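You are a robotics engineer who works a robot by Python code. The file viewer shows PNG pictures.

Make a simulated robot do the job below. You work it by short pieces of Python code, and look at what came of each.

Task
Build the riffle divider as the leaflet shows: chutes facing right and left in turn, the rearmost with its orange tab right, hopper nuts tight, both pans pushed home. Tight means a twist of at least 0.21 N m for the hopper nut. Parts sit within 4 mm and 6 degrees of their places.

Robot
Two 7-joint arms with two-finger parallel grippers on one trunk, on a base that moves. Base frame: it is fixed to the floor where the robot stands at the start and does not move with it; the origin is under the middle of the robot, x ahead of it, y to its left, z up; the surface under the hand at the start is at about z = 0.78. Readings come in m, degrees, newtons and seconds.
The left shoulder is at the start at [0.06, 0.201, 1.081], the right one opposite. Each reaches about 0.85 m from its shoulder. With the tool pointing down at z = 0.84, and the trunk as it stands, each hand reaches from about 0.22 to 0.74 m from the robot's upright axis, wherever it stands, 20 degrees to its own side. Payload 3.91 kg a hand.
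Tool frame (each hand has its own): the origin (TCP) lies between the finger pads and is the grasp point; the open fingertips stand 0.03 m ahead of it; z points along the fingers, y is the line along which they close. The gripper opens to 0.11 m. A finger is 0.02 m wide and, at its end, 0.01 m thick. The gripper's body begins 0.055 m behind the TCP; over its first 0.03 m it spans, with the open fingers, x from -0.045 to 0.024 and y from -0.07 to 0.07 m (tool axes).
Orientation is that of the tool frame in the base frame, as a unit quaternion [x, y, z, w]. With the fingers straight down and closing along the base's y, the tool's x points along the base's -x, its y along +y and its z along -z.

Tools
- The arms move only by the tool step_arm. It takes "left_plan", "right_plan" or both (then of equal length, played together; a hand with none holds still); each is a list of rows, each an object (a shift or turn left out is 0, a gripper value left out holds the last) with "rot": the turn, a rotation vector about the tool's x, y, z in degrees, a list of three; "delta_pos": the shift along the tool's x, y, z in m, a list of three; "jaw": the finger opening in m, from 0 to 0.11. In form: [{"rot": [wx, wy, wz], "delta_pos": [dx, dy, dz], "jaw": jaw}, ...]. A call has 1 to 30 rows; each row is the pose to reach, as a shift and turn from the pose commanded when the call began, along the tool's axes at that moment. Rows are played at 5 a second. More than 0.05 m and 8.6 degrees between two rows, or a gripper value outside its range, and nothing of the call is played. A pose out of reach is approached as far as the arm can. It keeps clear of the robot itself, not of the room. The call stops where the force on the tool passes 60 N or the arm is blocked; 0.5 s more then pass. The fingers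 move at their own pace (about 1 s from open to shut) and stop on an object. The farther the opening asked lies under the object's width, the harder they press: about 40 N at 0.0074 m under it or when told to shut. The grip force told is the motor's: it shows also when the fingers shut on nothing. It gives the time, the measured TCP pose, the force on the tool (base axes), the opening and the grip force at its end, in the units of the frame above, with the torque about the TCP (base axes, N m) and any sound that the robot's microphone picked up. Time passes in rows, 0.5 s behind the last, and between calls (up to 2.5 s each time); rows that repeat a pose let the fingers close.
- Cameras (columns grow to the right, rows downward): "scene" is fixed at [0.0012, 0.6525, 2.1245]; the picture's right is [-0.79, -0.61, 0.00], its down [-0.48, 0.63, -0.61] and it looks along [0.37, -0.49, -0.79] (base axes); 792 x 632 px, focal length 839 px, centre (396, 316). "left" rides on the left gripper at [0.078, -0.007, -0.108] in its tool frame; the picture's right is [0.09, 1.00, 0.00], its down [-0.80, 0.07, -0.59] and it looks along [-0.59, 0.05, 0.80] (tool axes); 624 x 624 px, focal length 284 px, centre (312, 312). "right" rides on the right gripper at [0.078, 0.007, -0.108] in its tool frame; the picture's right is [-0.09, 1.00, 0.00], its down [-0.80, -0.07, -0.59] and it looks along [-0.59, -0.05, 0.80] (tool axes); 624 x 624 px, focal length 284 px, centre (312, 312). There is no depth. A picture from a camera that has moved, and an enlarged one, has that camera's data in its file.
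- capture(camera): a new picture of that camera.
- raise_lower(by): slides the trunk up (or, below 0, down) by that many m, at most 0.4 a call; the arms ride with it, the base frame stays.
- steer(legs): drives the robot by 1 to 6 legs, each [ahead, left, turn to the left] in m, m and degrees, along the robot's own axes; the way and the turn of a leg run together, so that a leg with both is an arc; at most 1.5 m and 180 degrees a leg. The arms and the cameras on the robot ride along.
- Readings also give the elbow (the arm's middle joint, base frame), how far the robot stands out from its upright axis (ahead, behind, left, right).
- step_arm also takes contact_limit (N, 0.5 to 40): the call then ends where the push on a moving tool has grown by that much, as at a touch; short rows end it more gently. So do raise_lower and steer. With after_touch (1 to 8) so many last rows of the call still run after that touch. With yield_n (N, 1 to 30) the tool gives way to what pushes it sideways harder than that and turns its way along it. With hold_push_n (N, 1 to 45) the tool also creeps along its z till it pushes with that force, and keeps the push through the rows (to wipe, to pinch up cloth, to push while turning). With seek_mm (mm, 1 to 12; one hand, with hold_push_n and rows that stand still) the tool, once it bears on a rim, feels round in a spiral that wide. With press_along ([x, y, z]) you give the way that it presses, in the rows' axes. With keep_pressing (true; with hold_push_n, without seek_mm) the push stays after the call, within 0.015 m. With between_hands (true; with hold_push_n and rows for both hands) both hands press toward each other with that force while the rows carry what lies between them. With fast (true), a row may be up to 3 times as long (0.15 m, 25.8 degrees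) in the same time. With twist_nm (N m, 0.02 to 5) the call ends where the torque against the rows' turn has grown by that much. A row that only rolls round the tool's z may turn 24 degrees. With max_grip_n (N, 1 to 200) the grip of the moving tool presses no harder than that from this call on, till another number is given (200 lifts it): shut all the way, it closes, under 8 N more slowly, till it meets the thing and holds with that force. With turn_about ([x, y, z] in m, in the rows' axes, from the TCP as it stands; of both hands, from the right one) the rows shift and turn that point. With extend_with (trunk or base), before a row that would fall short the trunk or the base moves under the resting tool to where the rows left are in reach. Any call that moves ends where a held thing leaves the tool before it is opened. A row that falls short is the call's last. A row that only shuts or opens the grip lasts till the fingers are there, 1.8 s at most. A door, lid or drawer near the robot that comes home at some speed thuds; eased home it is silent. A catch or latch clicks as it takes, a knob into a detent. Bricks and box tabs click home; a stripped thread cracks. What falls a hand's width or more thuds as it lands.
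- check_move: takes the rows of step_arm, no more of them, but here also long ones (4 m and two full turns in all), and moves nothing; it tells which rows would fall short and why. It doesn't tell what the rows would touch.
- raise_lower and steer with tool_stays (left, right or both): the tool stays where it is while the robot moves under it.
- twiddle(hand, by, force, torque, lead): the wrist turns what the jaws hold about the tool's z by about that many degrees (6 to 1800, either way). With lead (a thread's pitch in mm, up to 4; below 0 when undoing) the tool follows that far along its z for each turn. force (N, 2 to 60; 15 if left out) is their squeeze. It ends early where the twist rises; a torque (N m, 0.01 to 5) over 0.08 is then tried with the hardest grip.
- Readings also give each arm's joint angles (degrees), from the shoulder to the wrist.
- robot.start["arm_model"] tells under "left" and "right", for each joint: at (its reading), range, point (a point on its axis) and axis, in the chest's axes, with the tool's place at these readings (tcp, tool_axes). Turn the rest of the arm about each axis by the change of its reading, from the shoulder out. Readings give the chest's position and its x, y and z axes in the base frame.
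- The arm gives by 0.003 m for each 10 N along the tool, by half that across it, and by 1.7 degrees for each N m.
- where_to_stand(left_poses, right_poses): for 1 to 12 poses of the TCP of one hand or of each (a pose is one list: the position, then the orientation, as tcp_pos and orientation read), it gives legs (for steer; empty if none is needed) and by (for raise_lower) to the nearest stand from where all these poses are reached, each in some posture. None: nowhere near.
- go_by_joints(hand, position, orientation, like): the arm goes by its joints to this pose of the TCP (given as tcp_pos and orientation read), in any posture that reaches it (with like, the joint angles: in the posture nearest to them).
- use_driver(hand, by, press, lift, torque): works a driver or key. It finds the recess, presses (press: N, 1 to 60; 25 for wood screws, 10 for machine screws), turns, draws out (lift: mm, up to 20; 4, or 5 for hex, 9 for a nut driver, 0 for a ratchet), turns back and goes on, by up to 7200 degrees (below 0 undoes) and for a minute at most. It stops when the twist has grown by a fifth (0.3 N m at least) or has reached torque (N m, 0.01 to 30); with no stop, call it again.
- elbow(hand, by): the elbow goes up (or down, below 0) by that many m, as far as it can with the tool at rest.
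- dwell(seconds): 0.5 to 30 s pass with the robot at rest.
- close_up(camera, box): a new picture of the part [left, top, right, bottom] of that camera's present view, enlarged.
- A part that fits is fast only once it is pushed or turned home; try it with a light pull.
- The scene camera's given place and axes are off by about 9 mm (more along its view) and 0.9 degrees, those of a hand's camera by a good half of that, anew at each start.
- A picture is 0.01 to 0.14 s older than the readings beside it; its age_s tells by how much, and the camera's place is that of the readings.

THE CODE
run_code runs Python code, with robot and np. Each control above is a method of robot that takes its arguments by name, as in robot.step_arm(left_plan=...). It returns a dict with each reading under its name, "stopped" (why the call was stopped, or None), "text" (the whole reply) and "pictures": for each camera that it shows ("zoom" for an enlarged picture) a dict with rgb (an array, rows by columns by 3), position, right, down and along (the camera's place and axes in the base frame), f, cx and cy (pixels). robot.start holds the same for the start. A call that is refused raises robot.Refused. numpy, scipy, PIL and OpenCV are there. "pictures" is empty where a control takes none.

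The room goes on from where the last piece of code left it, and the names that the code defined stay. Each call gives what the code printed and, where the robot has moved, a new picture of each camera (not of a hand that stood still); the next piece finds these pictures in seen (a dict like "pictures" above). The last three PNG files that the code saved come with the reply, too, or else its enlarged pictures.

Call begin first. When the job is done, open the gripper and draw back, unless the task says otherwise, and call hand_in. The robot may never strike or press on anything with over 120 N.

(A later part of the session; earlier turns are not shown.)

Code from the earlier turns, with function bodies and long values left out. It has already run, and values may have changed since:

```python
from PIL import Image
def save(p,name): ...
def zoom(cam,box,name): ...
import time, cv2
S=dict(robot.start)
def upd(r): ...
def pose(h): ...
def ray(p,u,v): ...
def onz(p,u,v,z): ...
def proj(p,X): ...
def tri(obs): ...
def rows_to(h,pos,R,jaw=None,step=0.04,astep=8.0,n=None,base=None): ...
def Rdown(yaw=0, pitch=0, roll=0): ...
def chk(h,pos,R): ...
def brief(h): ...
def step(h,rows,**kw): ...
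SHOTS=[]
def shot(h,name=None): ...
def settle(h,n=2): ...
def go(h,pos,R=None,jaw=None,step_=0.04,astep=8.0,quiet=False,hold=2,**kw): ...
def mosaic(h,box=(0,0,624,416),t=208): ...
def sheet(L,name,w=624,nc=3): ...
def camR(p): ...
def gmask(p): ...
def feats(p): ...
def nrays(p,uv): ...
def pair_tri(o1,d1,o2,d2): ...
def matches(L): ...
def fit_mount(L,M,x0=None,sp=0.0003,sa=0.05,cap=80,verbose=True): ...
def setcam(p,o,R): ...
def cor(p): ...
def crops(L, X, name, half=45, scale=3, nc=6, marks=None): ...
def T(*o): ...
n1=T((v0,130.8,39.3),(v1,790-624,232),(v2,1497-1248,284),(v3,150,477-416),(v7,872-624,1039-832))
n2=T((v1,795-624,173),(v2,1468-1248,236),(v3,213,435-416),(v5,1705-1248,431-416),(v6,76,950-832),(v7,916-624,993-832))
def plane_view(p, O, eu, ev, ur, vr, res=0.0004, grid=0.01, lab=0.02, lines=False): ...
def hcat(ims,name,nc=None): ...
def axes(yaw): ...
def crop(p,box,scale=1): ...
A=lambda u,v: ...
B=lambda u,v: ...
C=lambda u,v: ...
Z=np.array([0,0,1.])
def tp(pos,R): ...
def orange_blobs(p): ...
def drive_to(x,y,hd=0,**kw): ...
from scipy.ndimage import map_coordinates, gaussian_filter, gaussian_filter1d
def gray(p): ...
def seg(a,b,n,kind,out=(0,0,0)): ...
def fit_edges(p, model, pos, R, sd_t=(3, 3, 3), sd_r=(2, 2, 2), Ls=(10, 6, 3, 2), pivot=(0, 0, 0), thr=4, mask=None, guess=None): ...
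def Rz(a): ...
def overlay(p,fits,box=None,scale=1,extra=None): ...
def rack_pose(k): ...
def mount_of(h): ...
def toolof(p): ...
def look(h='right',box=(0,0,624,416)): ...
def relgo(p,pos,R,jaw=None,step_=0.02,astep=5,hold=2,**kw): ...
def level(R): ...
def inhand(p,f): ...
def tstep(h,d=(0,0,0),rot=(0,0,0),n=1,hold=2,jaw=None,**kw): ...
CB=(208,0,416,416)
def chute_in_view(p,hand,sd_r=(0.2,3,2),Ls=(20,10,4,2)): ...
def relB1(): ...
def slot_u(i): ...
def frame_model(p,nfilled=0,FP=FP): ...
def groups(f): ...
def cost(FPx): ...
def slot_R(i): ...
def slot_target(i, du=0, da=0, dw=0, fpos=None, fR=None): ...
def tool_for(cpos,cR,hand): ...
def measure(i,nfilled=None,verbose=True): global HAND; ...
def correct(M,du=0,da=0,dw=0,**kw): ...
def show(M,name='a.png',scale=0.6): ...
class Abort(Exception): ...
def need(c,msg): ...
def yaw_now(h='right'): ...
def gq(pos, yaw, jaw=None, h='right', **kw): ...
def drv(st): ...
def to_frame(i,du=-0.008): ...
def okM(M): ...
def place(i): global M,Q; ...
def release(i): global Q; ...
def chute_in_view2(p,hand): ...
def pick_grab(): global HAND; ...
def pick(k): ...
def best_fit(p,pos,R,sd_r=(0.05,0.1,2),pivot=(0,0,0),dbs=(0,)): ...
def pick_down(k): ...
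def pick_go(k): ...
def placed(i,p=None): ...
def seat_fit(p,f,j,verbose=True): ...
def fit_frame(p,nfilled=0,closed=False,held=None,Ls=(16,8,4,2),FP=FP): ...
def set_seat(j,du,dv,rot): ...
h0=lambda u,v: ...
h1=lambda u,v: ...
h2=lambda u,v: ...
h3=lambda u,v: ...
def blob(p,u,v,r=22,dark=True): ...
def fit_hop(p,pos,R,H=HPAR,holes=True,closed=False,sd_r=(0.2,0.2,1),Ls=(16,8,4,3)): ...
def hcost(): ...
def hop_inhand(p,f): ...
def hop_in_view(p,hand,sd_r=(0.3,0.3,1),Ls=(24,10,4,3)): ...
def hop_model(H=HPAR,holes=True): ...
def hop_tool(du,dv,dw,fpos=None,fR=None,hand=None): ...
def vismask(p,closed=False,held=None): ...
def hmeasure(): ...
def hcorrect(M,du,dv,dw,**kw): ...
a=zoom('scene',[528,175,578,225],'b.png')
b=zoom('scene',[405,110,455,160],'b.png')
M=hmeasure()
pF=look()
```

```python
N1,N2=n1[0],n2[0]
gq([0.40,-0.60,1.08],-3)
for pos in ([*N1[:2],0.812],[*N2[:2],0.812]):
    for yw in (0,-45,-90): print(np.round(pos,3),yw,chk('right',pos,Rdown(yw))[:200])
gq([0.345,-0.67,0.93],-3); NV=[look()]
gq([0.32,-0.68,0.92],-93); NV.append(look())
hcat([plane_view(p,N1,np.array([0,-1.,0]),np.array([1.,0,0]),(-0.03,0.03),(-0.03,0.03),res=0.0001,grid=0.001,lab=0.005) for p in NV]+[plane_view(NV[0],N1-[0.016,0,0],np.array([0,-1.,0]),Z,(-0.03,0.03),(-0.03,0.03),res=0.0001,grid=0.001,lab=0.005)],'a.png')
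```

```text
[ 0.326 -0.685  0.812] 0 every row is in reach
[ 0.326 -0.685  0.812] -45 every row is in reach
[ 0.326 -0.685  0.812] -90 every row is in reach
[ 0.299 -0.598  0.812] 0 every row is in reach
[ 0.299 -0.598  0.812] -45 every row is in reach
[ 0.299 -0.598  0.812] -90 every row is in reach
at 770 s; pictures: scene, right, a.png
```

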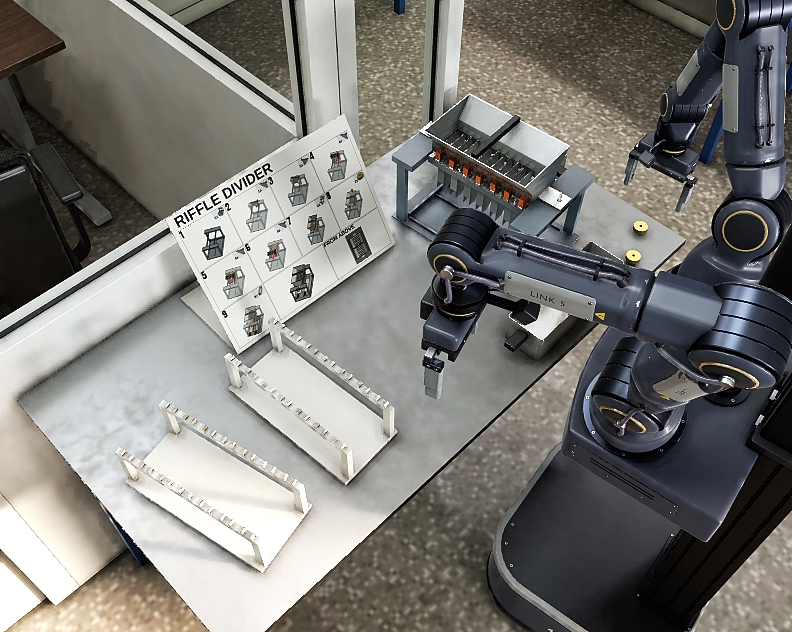

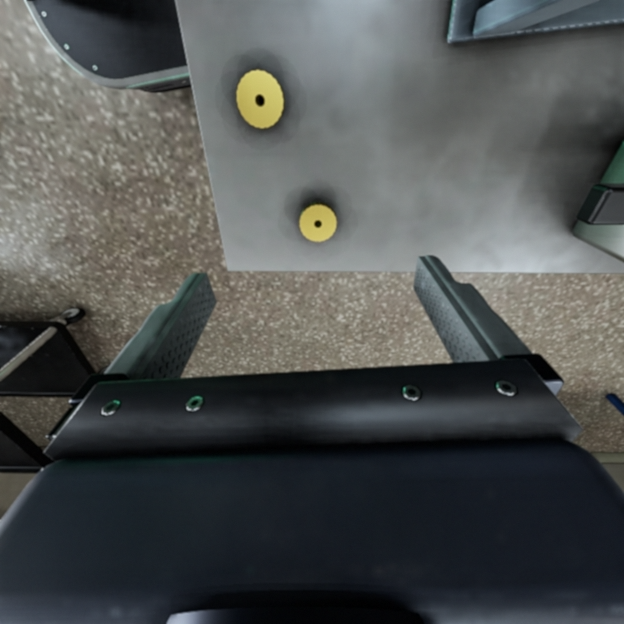

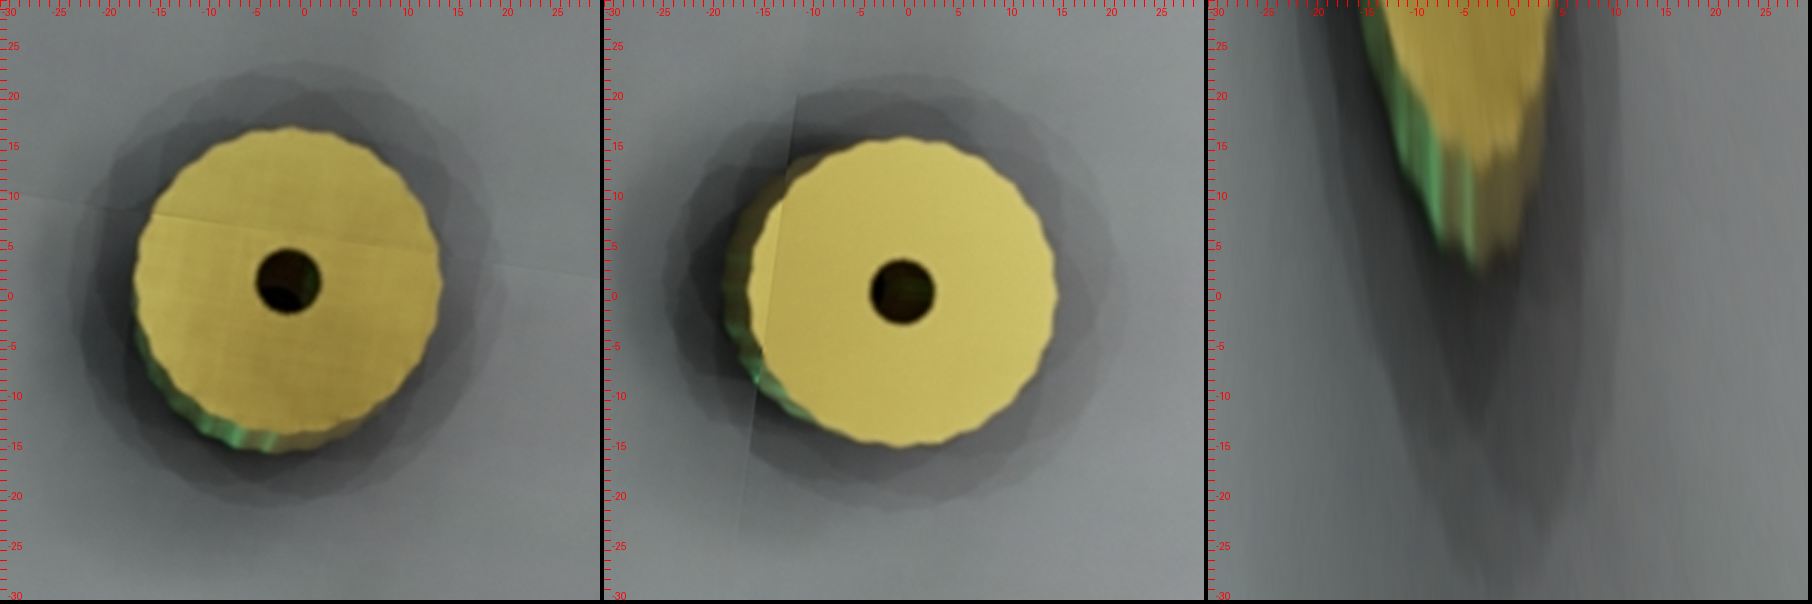

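```python
def circle(r,n,kind,inward=False,z=0,a0=0,a1=360):
    out=[]
    for t in np.linspace(a0,a1,n,endpoint=False):
        c_,s_=np.cos(np.radians(t)),np.sin(np.radians(t)); sg=-1 if inward else 1
        out.append((np.array([r*c_,r*s_,z])*1e-3,np.array([-s_,c_,0]),kind,np.array([sg*c_,sg*s_,0])))
    return out
NUT=circle(14.85,48,1)+circle(3.2,16,1,inward=True)
def yellow(p):
    q=dict(p); rgb=np.asarray(p['rgb']).astype(np.float32); q['g']=gaussian_filter(np.clip((rgb[...,0]+rgb[...,1])/2-rgb[...,2],0,255)*2,0.7); return q
def fit_nut(p,X,Ls=(20,8,4,3)):
    best=None; q=yellow(p)
    for g in ([0,0,0],[2,0,0],[-2,0,0],[0,2,0],[0,-2,0]):
        f=fit_edges(q,NUT,np.array(X),Rz(0),sd_t=(4,4,4),sd_r=(0.05,0.05,0.05),Ls=Ls,guess=g+[0,0,0])
        f['score']=np.sum(np.where(f['ok'],np.minimum(f['r']**2,4),4))
        if best is None or f['score']<best['score']: best=f
    return best
for X in (N1,N2):
    fsn=[fit_nut(p,np.r_[X[:2],0.796]) for p in NV]
    for f in fsn: print(f['pos'],f['n'],round(f['rms'],2),np.median(f['r'][:48]),np.median(f['r'][48:]))
    print('tri',tri([(p,*proj(p,f['pos'])) for p,f in zip(NV,fsn)]))
N2=np.mean([f['pos'] for f in fsn],0)
gq(N2+[0,0,0.075],-93,jaw=0.046)
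p=look(box=CB); f=fit_nut(p,N2); print(f['pos'],f['n'],f['rms'])
r=relgo(p,f['pos']+[0,0,0.024],Rdown(-93),contact_limit=4)
p=look(box=CB); f=fit_nut(p,f['pos']); pt,Rt=toolof(p); print('nut top in tool',Rt.inv().apply(f['pos']-pt)*1000,f['n'],f['rms'])
overlay(p,[f],(0,500,624,1100),1).save('a.png')
```

```text
[ 0.3262 -0.6832  0.7998] 64 0.4 -0.09215144657651703 -0.7147824178328238
[ 0.327  -0.6823  0.8012] 60 0.46 -0.09958541916667545 -0.7342628155557486
tri (array([ 0.3268, -0.6835,  0.7977]), [0.0, 0.0])
[ 0.2992 -0.5988  0.8002] 57 0.96 -0.07121562977560601 -1.7786826725277651
[ 0.3    -0.5978  0.8014] 64 0.43 -0.07256230080086963 -0.22348754738494475
tri (array([ 0.2995, -0.5978,  0.7971]), [0.0002, 0.0002])
[ 0.2986 -0.5945  0.7993] 64 0.32110010473198297
nut top in tool [ 1.1243 -2.2937 25.7844] 0 99
at 774 s; pictures: scene, right, a.png
```

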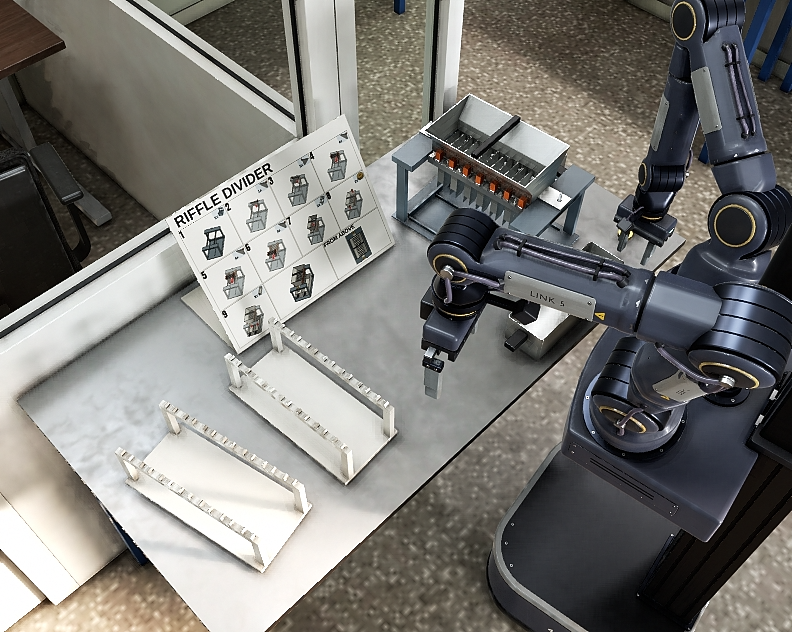

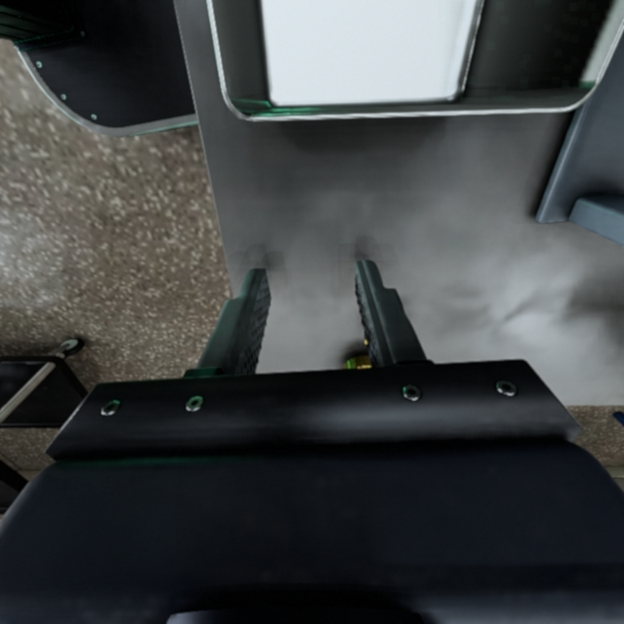

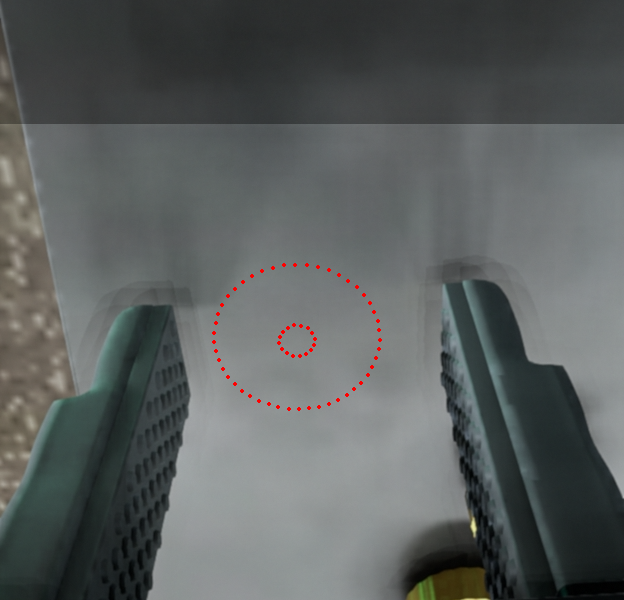

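```python
print(r['text'])
a=SHOTS[-2]; b=SHOTS[-1]; print(a['position'],a['tcp'],b['position'],b['tcp'])
z=zoom('scene',[590,180,700,290],'b.png')
sheet([a,b],'a.png',w=400,nc=2)
```

```text
time: 773.8
left_tcp_pos: [0.3209, 0.0807, 1.2017]
left_orientation: [-0.092, 0.996, 0.001, 0.001]
left_wrist_force: [0.2, 0.7, -0.3]
left_mean force: [-0.21, -0.23, -0.01]
left_torque: [0.02, 0.01, 0.06]
left_width: 0.1102
left_grip_force: 0.0
left_joint angles: [4.2, -15.0, -6.8, 105.6, -21.6, 85.7, 0.2]
left_elbow: [0.0156, 0.0248, 1.4306]
right_tcp_pos: [0.3, -0.5941, 0.824]
right_orientation: [0.726, 0.687, 0.002, 0.003]
right_wrist_force: [-0.3, -0.3, 0.3]
right_mean force: [-0.41, 0.01, 0.04]
right_torque: [0.04, 0.01, -0.02]
right_width: 0.0463
right_grip_force: 0.0
right_joint angles: [15.7, 41.4, -22.1, 136.7, 19.7, -7.6, 42.5]
right_elbow: [0.3211, -0.6267, 1.3371]
right joints allow a turn about the tool's z of: [190.0, -330.0]
trunk travel left (down, up): [-0.566, 0.024]
robot x, y, heading: [0.0438, -0.2844, 0.2]
stands out: [0.355, 0.287, 0.432, 0.417]
chest position: [0.0437, -0.2817, 1.1217]
chest axes: [[1.0, 0.0074, -0.001], [-0.0074, 1.0, 0.0], [0.001, 0.0, 1.0]]
[ 0.3104 -0.521   0.9837] [ 0.2995 -0.5978  0.8747] [ 0.312  -0.5184  0.9338] [ 0.3    -0.5941  0.824 ]
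at 774 s; pictures: b.png, a.png
```

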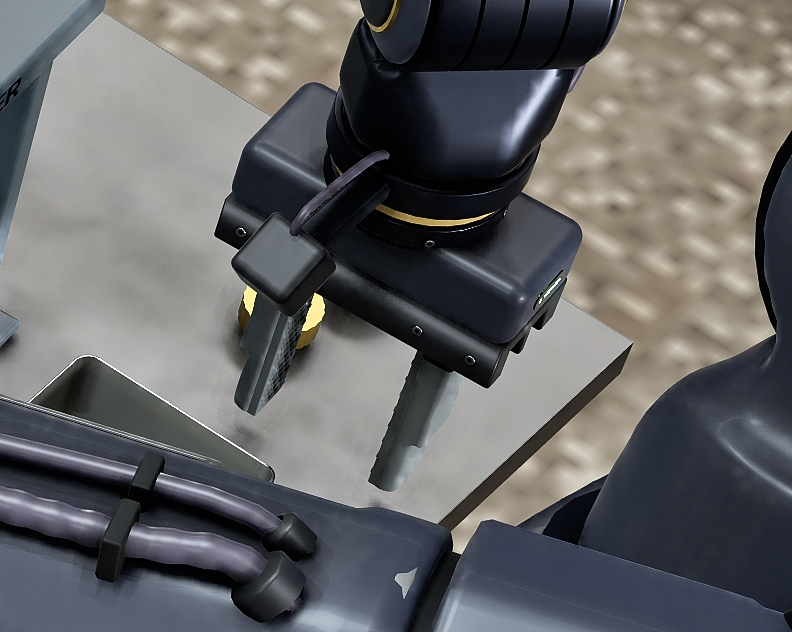

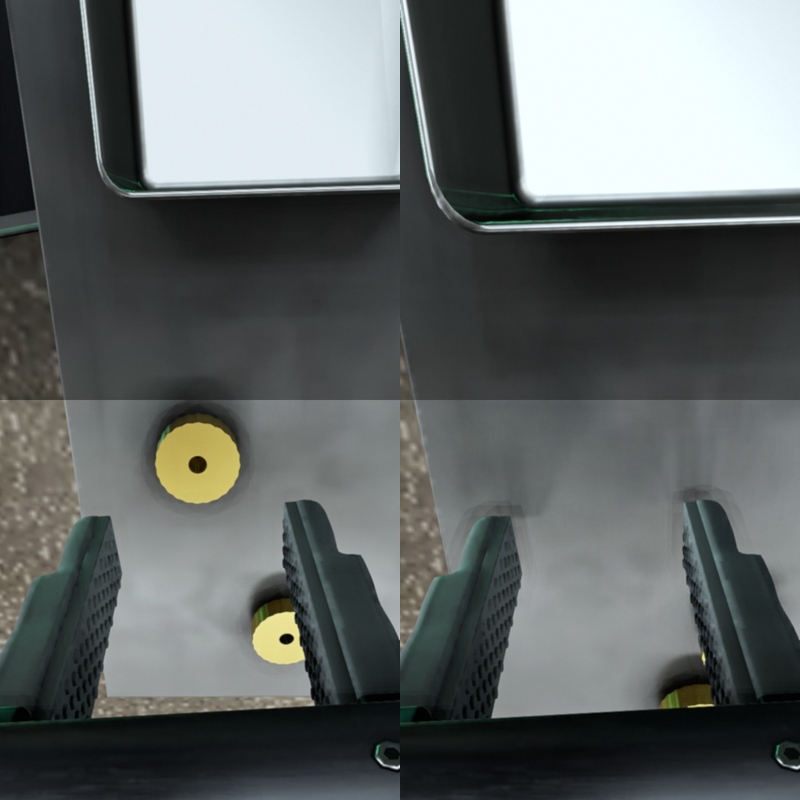

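```python
p_a=shot('right')
r=tstep('right',(0,0,-0.05),n=5,contact_limit=4); print([l for l in r['text'].split('\n') if 'sound' in l or 'heard' in l or 'stop' in l])
p_b=shot('right')
r=tstep('right',(0,0,-0.10),n=4)
p_c=look()
sheet([p_a,p_b],'a.png',w=500,nc=2); sheet([p_c],'b.png',w=1248,nc=1)
```

```text
[]
at 778 s; pictures: scene, right, a.png, b.png
```

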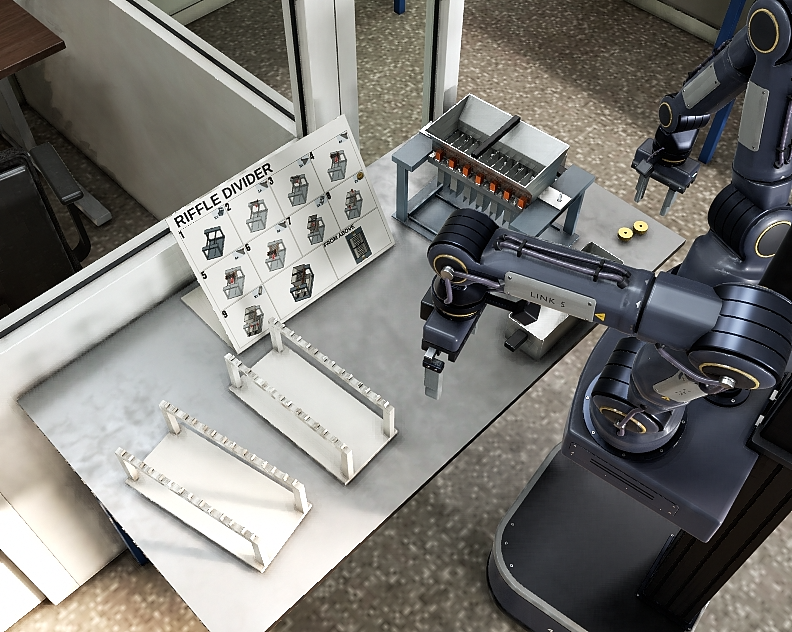

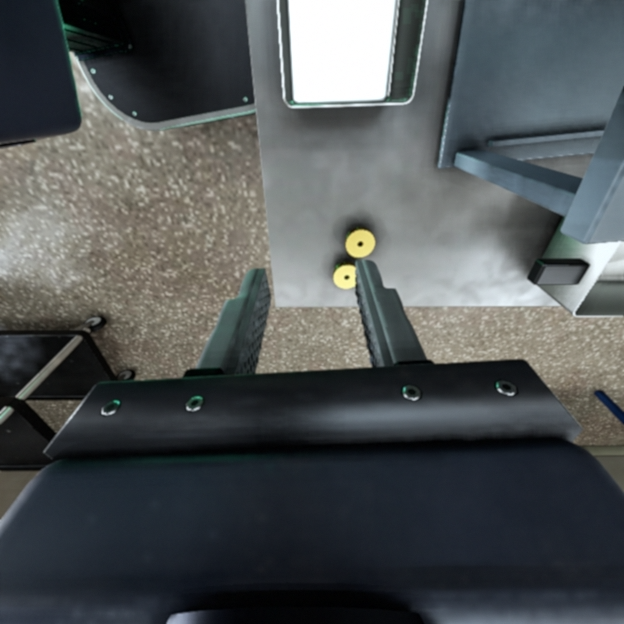

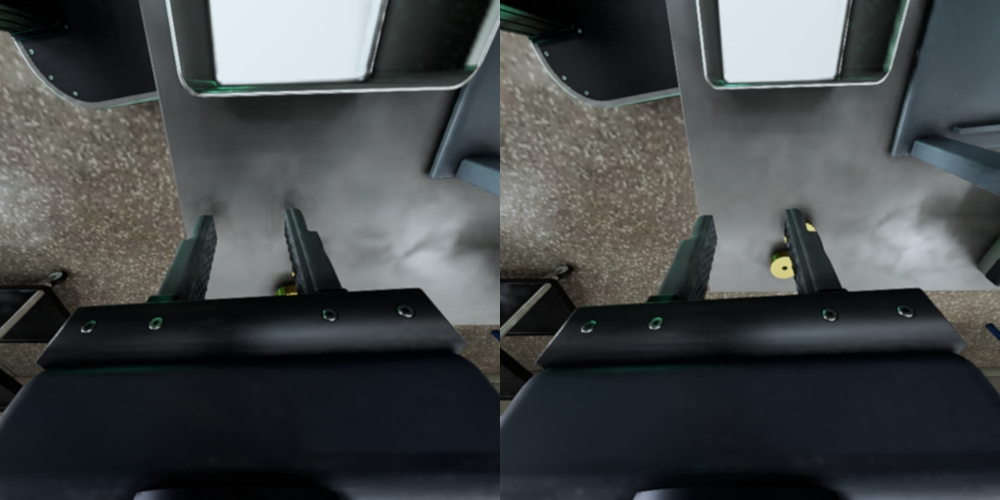

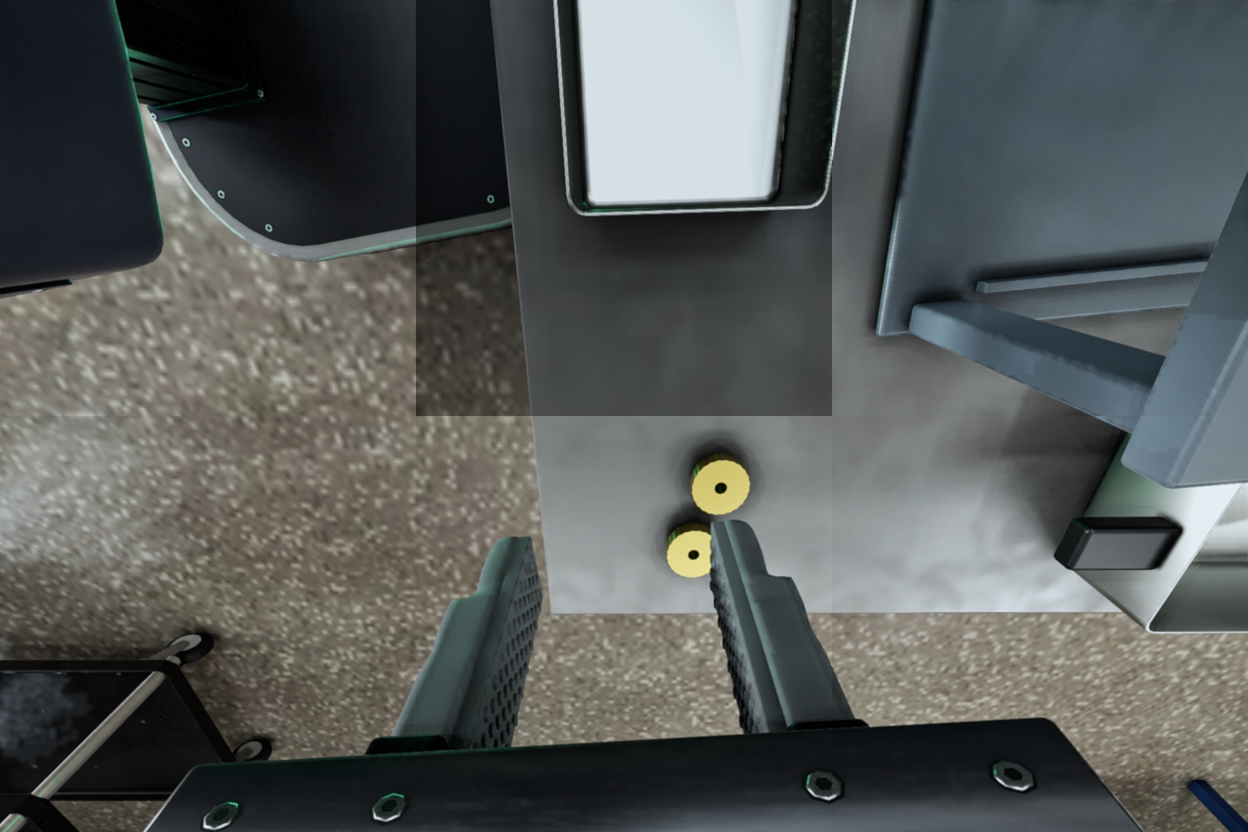

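```python
def find_nuts(p):
    rgb=np.asarray(p['rgb']).astype(np.float32); m=(((rgb[...,0]+rgb[...,1])/2-rgb[...,2]>50)&(rgb[...,0]<1.3*rgb[...,1])).astype(np.uint8)
    n,lab,st,cen=cv2.connectedComponentsWithStats(m); out=[]
    for i in range(1,n):
        if st[i,4]>1500:
            f=fit_nut(p,onz(p,*cen[i],0.798)); out.append(f); print('nut',f['pos'],f['n'],round(f['rms'],2))
    return out
NUT=circle(15.1,48,1)+circle(3.15,16,1,inward=True)
ns=find_nuts(p_c)
def nut_down(X,yw=-93):
    gq(np.r_[X[:2],0.875],yw,jaw=0.046)
    p=look(box=CB); f=fit_nut(p,np.r_[X[:2],0.797]); print('hover',f['pos'],f['n'],round(f['rms'],2)); need(f['n']>50 and f['rms']<1,'nut fit')
    r=relgo(p,f['pos']+[0,0,0.024],Rdown(yw),contact_limit=4); need(not r['stopped'],'touch')
    p=look(box=CB); f=fit_nut(p,f['pos']); pt,Rt=toolof(p); d=Rt.inv().apply(f['pos']-pt)*1000; print('nut top in tool',d,f['n'],f['rms'])
    overlay(p,[f],(0,500,624,1100),0.8).save('a.png'); need(f['n']>45,'nut not there')
    return d
d=nut_down(N1)
```

```text
nut [ 0.342  -0.645   0.7984] 64 0.49
nut [ 0.325  -0.6836  0.7969] 53 0.78
hover [ 0.3258 -0.682   0.7973] 64 0.31
nut top in tool [-0.472   0.5422 24.6643] 64 0.43626500627396747
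at 782 s; pictures: scene, right, a.png
```

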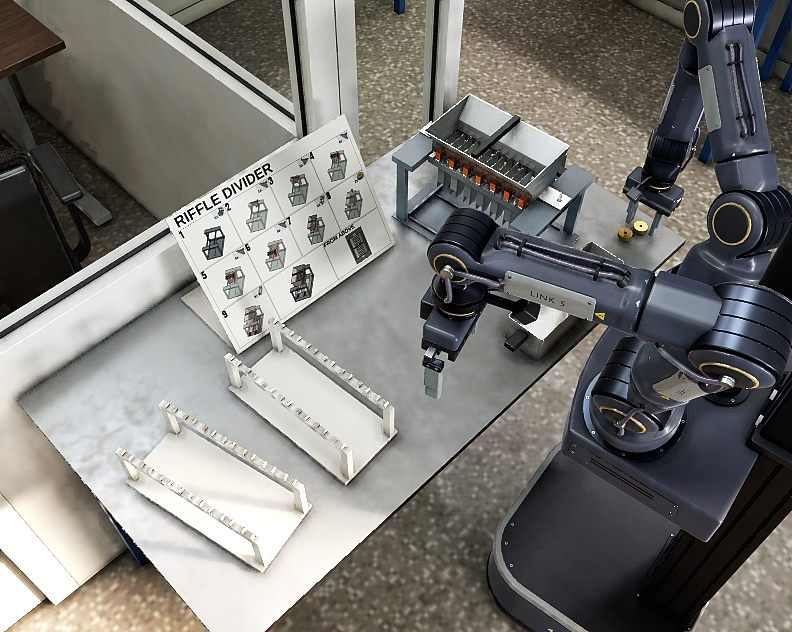

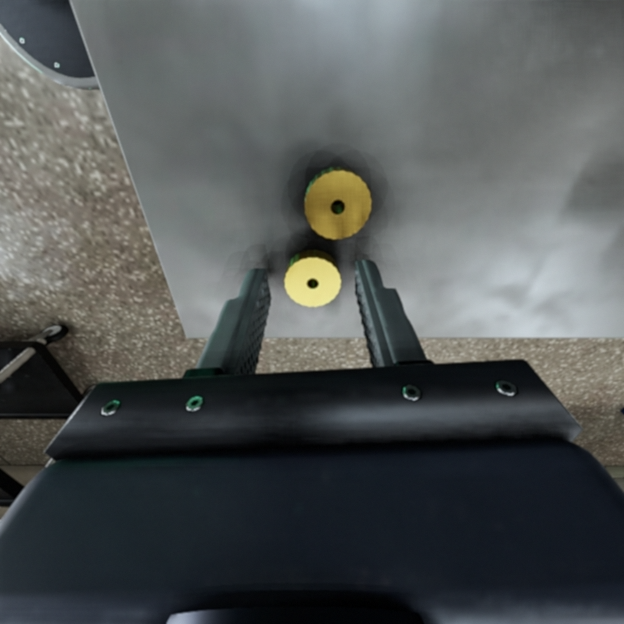

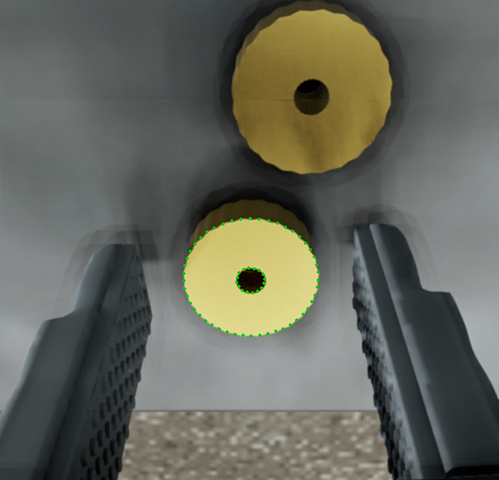

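```python
def nut_in_tool(guess):
    p=look(box=CB); pt,Rt=toolof(p); f=fit_nut(p,pt+Rt.apply(np.array(guess)*1e-3),Ls=(12,6,3)); d=Rt.inv().apply(f['pos']-pt)*1000
    print('nut top in tool',np.round(d,2),f['n'],round(f['rms'],2),'F',S['right_wrist_force'],'w',S['right_width']); return d,p,f
r=tstep('right',(0,0,0.012),n=8,contact_limit=3); brief('right')
d,p,f=nut_in_tool([0,0,16])
tstep('right',(d[0]*1e-3,d[1]*1e-3,-0.0025)); d,p,f=nut_in_tool([0,0,18])
tstep('right',jaw=0.0,hold=7); d,p,f=nut_in_tool(d)
tstep('right',(0,0,-0.04),n=3); d,p,f=nut_in_tool(d); NH=d
overlay(p,[f],(0,500,624,1100),0.8).save('a.png')
```

```text
right p [ 0.3268 -0.6824  0.8109] F [-0.1, -0.1, 1.3] T [-0.02, 0.0, 0.02] w 0.0463 g 0.0 stop None
nut top in tool [-0.78 -0.12 13.13] 64 0.48 F [-0.1, -0.1, 1.3] w 0.0463
nut top in tool [-0.07 -0.01 14.74] 64 0.49 F [0.9, -0.2, 0.5] w 0.0463
nut top in tool [-1.06  0.   15.93] 64 0.85 F [-0.3, 1.3, 2.1] w 0.0288
nut top in tool [-1.06 -0.   15.91] 64 0.87 F [-0.8, -0.9, -0.1] w 0.0288
at 788 s; pictures: scene, right, a.png
```

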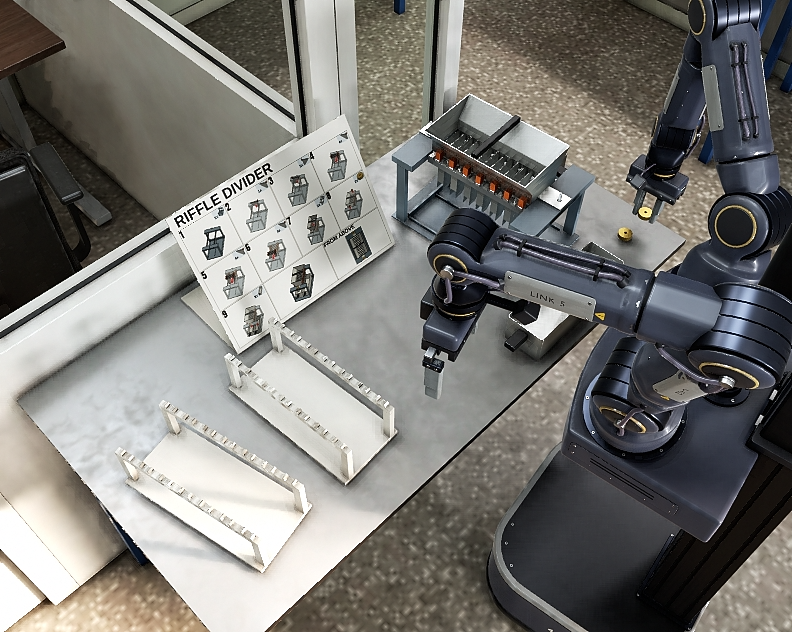

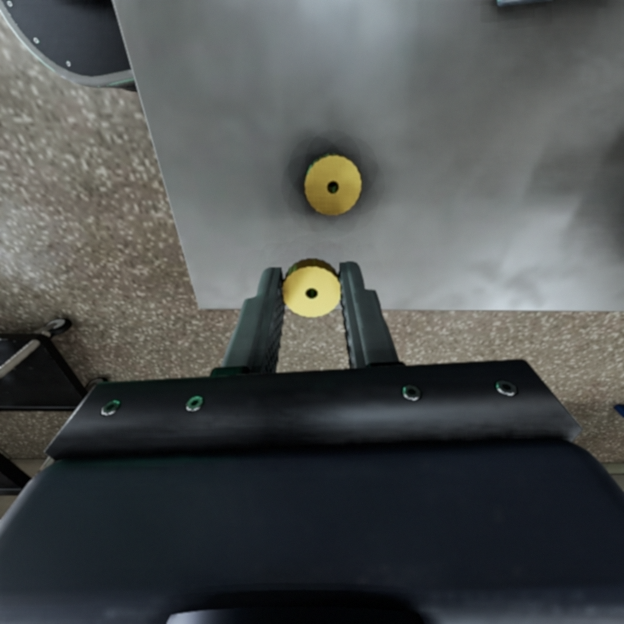

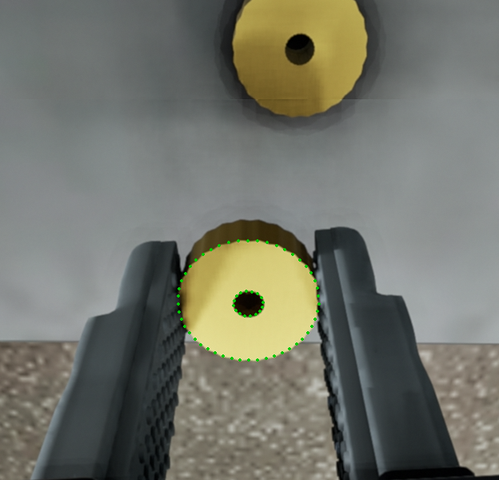

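```python
NH=np.array([-0.3,0,14.7])
pt,Rt=toolof(p)
for t_ in (13,14,15,16,17): print(t_,proj(p,pt+Rt.apply(np.array([NH[0]+15,0,NH[2]+t_])*1e-3)))
g=yellow(p)['g']; u_=int(proj(p,pt+Rt.apply(np.array([15,0,28])*1e-3))[0]); print([(v,int(g[v,u_])) for v in range(768,782)])
gq([0.33,-0.68,1.10],-93); gq([0.42,-0.52,1.10],-3)
SF=np.array([0.442,-0.4755,0.988])
def zoom_at(X,half=17,h='right'):
    p0=shot(h); u,v=proj(cor(p0),X); x0,y0=int(round(u))-52,int(round(v))-52
    q=dict(robot.close_up(camera=h,box=[x0,y0,x0+104,y0+104])['pictures']['zoom']); q['cam']=h; q['id']=0; return cor(q)
ex=np.array([1.,0,0]);ey=np.array([0,-1.,0])
gq([0.50,-0.479,1.10],-3); s1=zoom_at(SF)
gq([SF[0],SF[1],1.10],-3); gq([SF[0],SF[1],1.062],-3); s2=zoom_at(SF)
hcat([plane_view(s,SF,ey,ex,(-0.012,0.012),(-0.014,0.010),res=0.00004,grid=0.001,lab=0.002,lines=True) for s in (s1,s2)],'a.png')
```

```text
13 [303.2524 766.3417]
14 [303.3223 763.8451]
15 [303.3914 761.3756]
16 [303.4597 758.9329]
17 [303.5273 756.5164]
[(768, 0), (769, 0), (770, 0), (771, 0), (772, 0), (773, 4), (774, 18), (775, 38), (776, 57), (777, 68), (778, 72), (779, 74), (780, 73), (781, 73)]
at 797 s; pictures: scene, right, a.png
```

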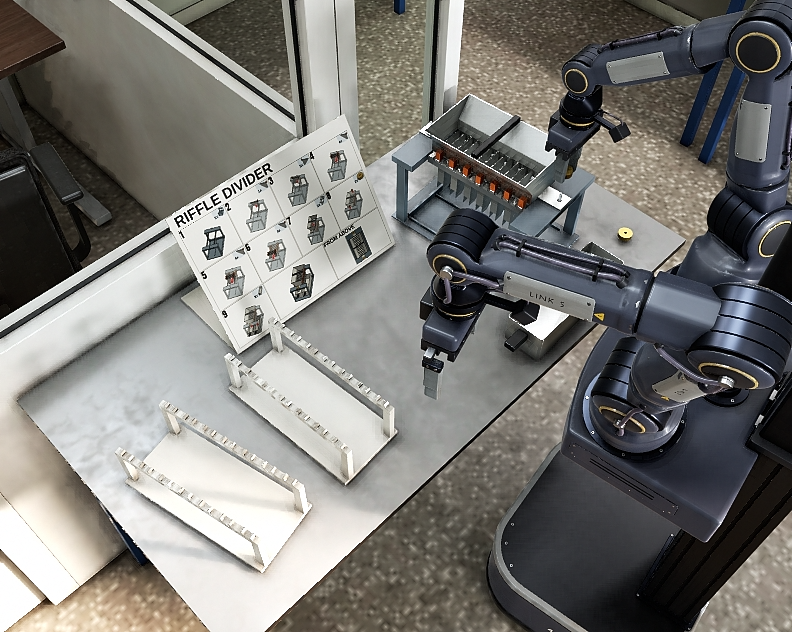

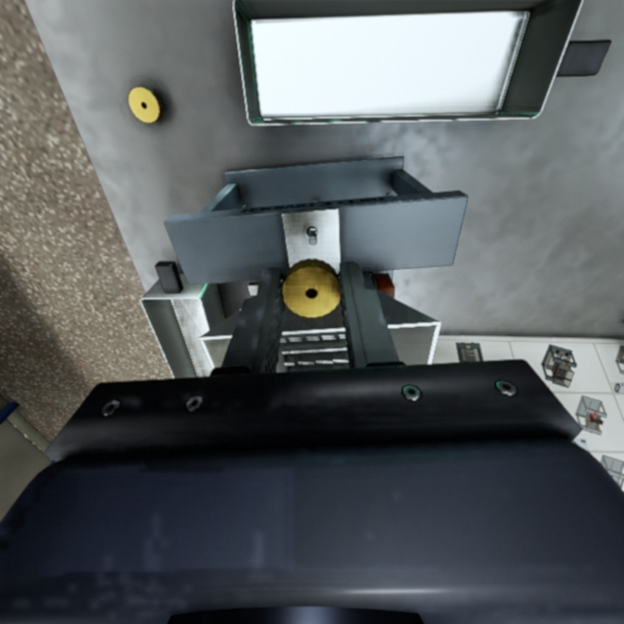

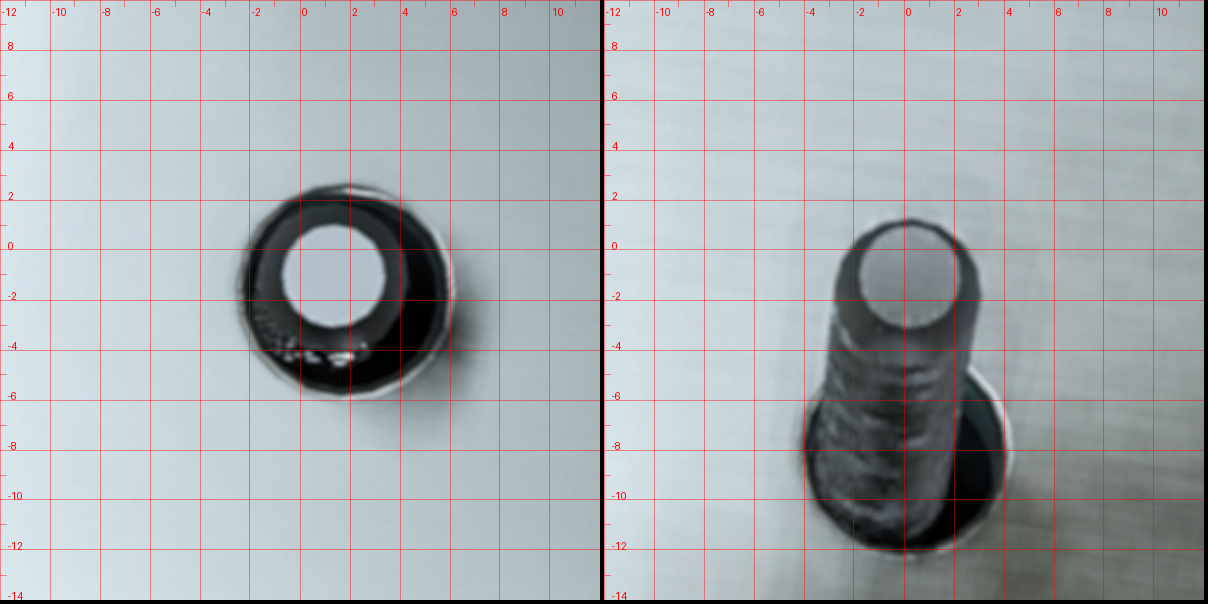

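```python
SF=tri([(s1,*proj(s1,SF+ey*0.00135-ex*0.00105)),(s2,*proj(s2,SF+ey*0.00025-ex*0.00108))]); print(SF); SF=SF[0]
LP,LR=np.array([0.42,-0.26,0.99]),Rdown(-90,50)
print(pose('left')[0],S['left_joint angles'])
print(chk('left',[0.42,-0.05,1.10],Rdown(-60,20))[:300]); print(chk('left',LP,LR)[:400])
Image.new('RGB',(8,8)).save('a.png')
```

```text
(array([ 0.441 , -0.4763,  0.9876]), [0.0005, 0.0005])
[0.3207 0.0813 1.2016] [4.2, -15.1, -6.8, 105.6, -21.6, 85.7, 0.2]
every row is in reach
every row is in reach
at 797 s; pictures: scene, a.png
```

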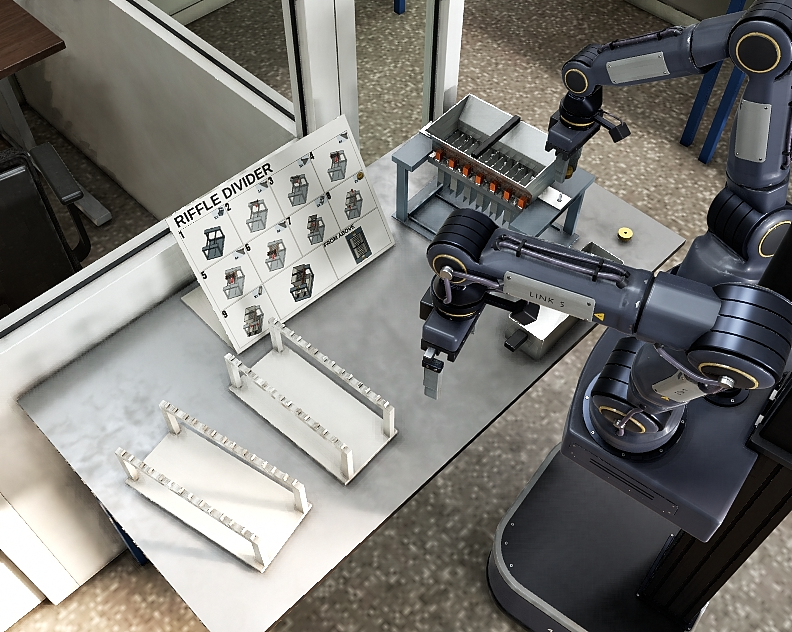

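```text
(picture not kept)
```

```python
go('left',[0.42,-0.05,1.10],Rdown(-60,20)); go('left',[0.43,-0.18,1.02],Rdown(-90,45)); go('left',[0.435,-0.26,0.995],LR)
def nut_over(s,tip,gap,R,**kw):
    # nut's top 'gap' above the tip, from picture s in which the tip was located
    return relgo(s,np.array(tip)+[0,0,gap]-R.apply(NH*1e-3),R,**kw)
tip2=SF0=np.array([0.442,-0.4755,0.988])+ey*0.00025-ex*0.00108
nut_over(s2,tip2,0.026,Rdown(-3),contact_limit=3)
def side(X,name=None,ur=0.03,vr=(-0.03,0.04)):
    q=zoom_at(X,h='left'); n=q['position']-X; n[2]=0; n/=np.linalg.norm(n); eu=np.cross(Z,n)
    im=plane_view(q,X,eu,Z,(-ur,ur),vr,res=0.0001,grid=0.001,lab=0.005)
    if name: im.save(name)
    return im
side(SF,'a.png');
```

```text
left at [ 0.4208 -0.0502  1.1014] err mm [ 0.8 -0.2  1.4] deg [-0.06 -0.04  0.05] F [0.3, -0.6, -0.2] w 0.1102
left at [ 0.4277 -0.1818  1.0182] err mm [-2.3 -1.8 -1.8] deg [-0.08  0.24 -0.27] F [0.1, 0.6, 0.2] w 0.1102
left at [ 0.4379 -0.2601  0.9967] err mm [ 2.9 -0.1  1.7] deg [ 0.13 -0.08  0.22] F [0.4, 0.5, -0.6] w 0.1102
at 805 s; pictures: scene, right, left, a.png
```

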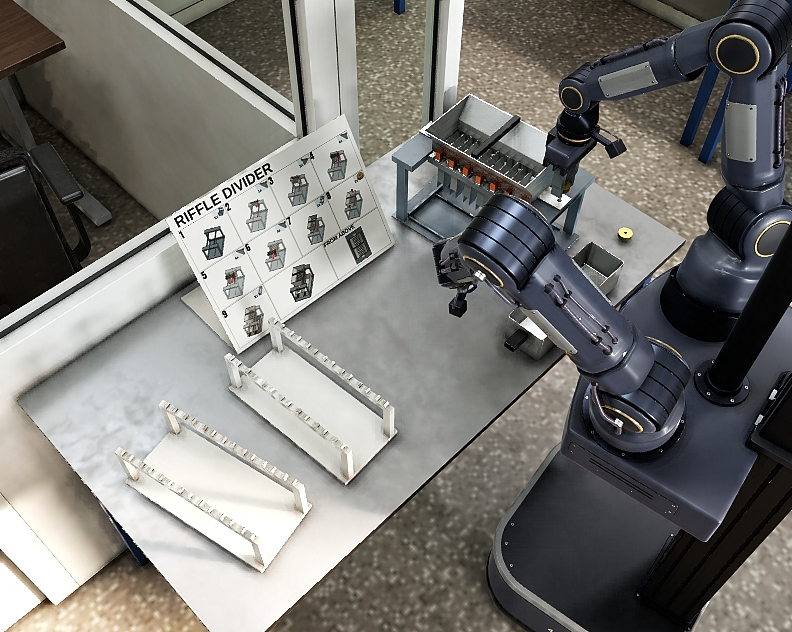

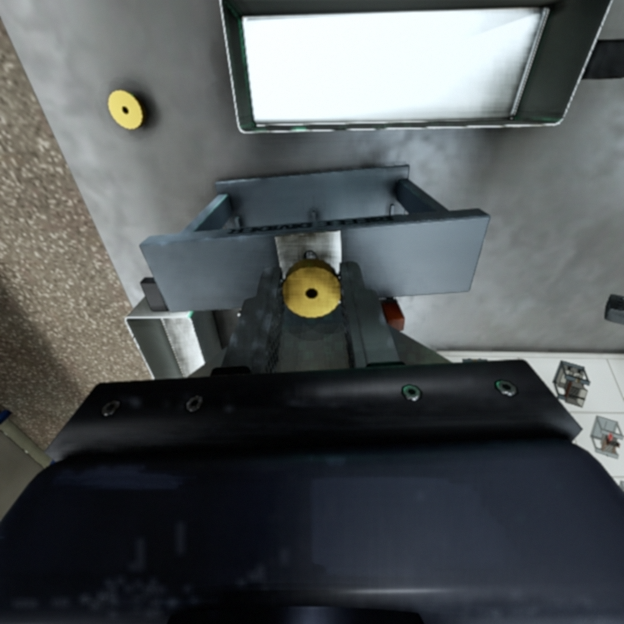

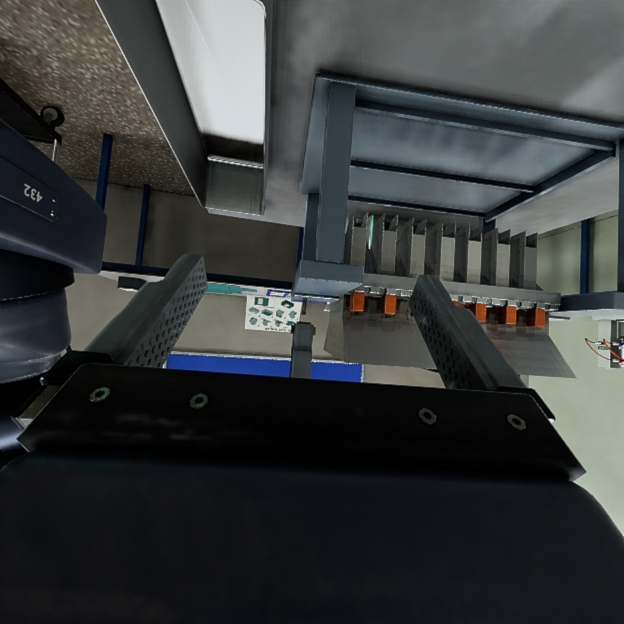

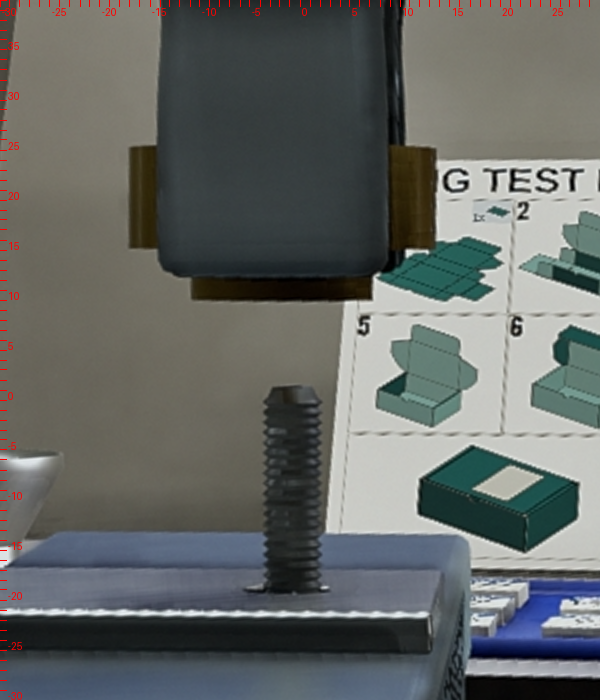

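```python
def front(zt,name=None):
    # view from the right camera, in the tool's x=0 plane; u = tool y, v = up from the nut's top
    p0=cor(shot('right')); pt,Rt=toolof(p0); X=pt+Rt.apply([0,0,zt]); q=zoom_at(X); pt,Rt=toolof(q)
    return plane_view(q,pt+Rt.apply(NH*1e-3),Rt.apply([0,-1,0]),Rt.apply([0,0,-1]),(-0.02,0.02),(-0.06,0.01),res=0.0001,grid=0.001,lab=0.005,lines=True)
tstep('right',(0.00095,0,0.004),n=2)
hcat([side(SF),front(0.05)],'a.png')
```

```text
at 806 s; pictures: scene, right, a.png
```

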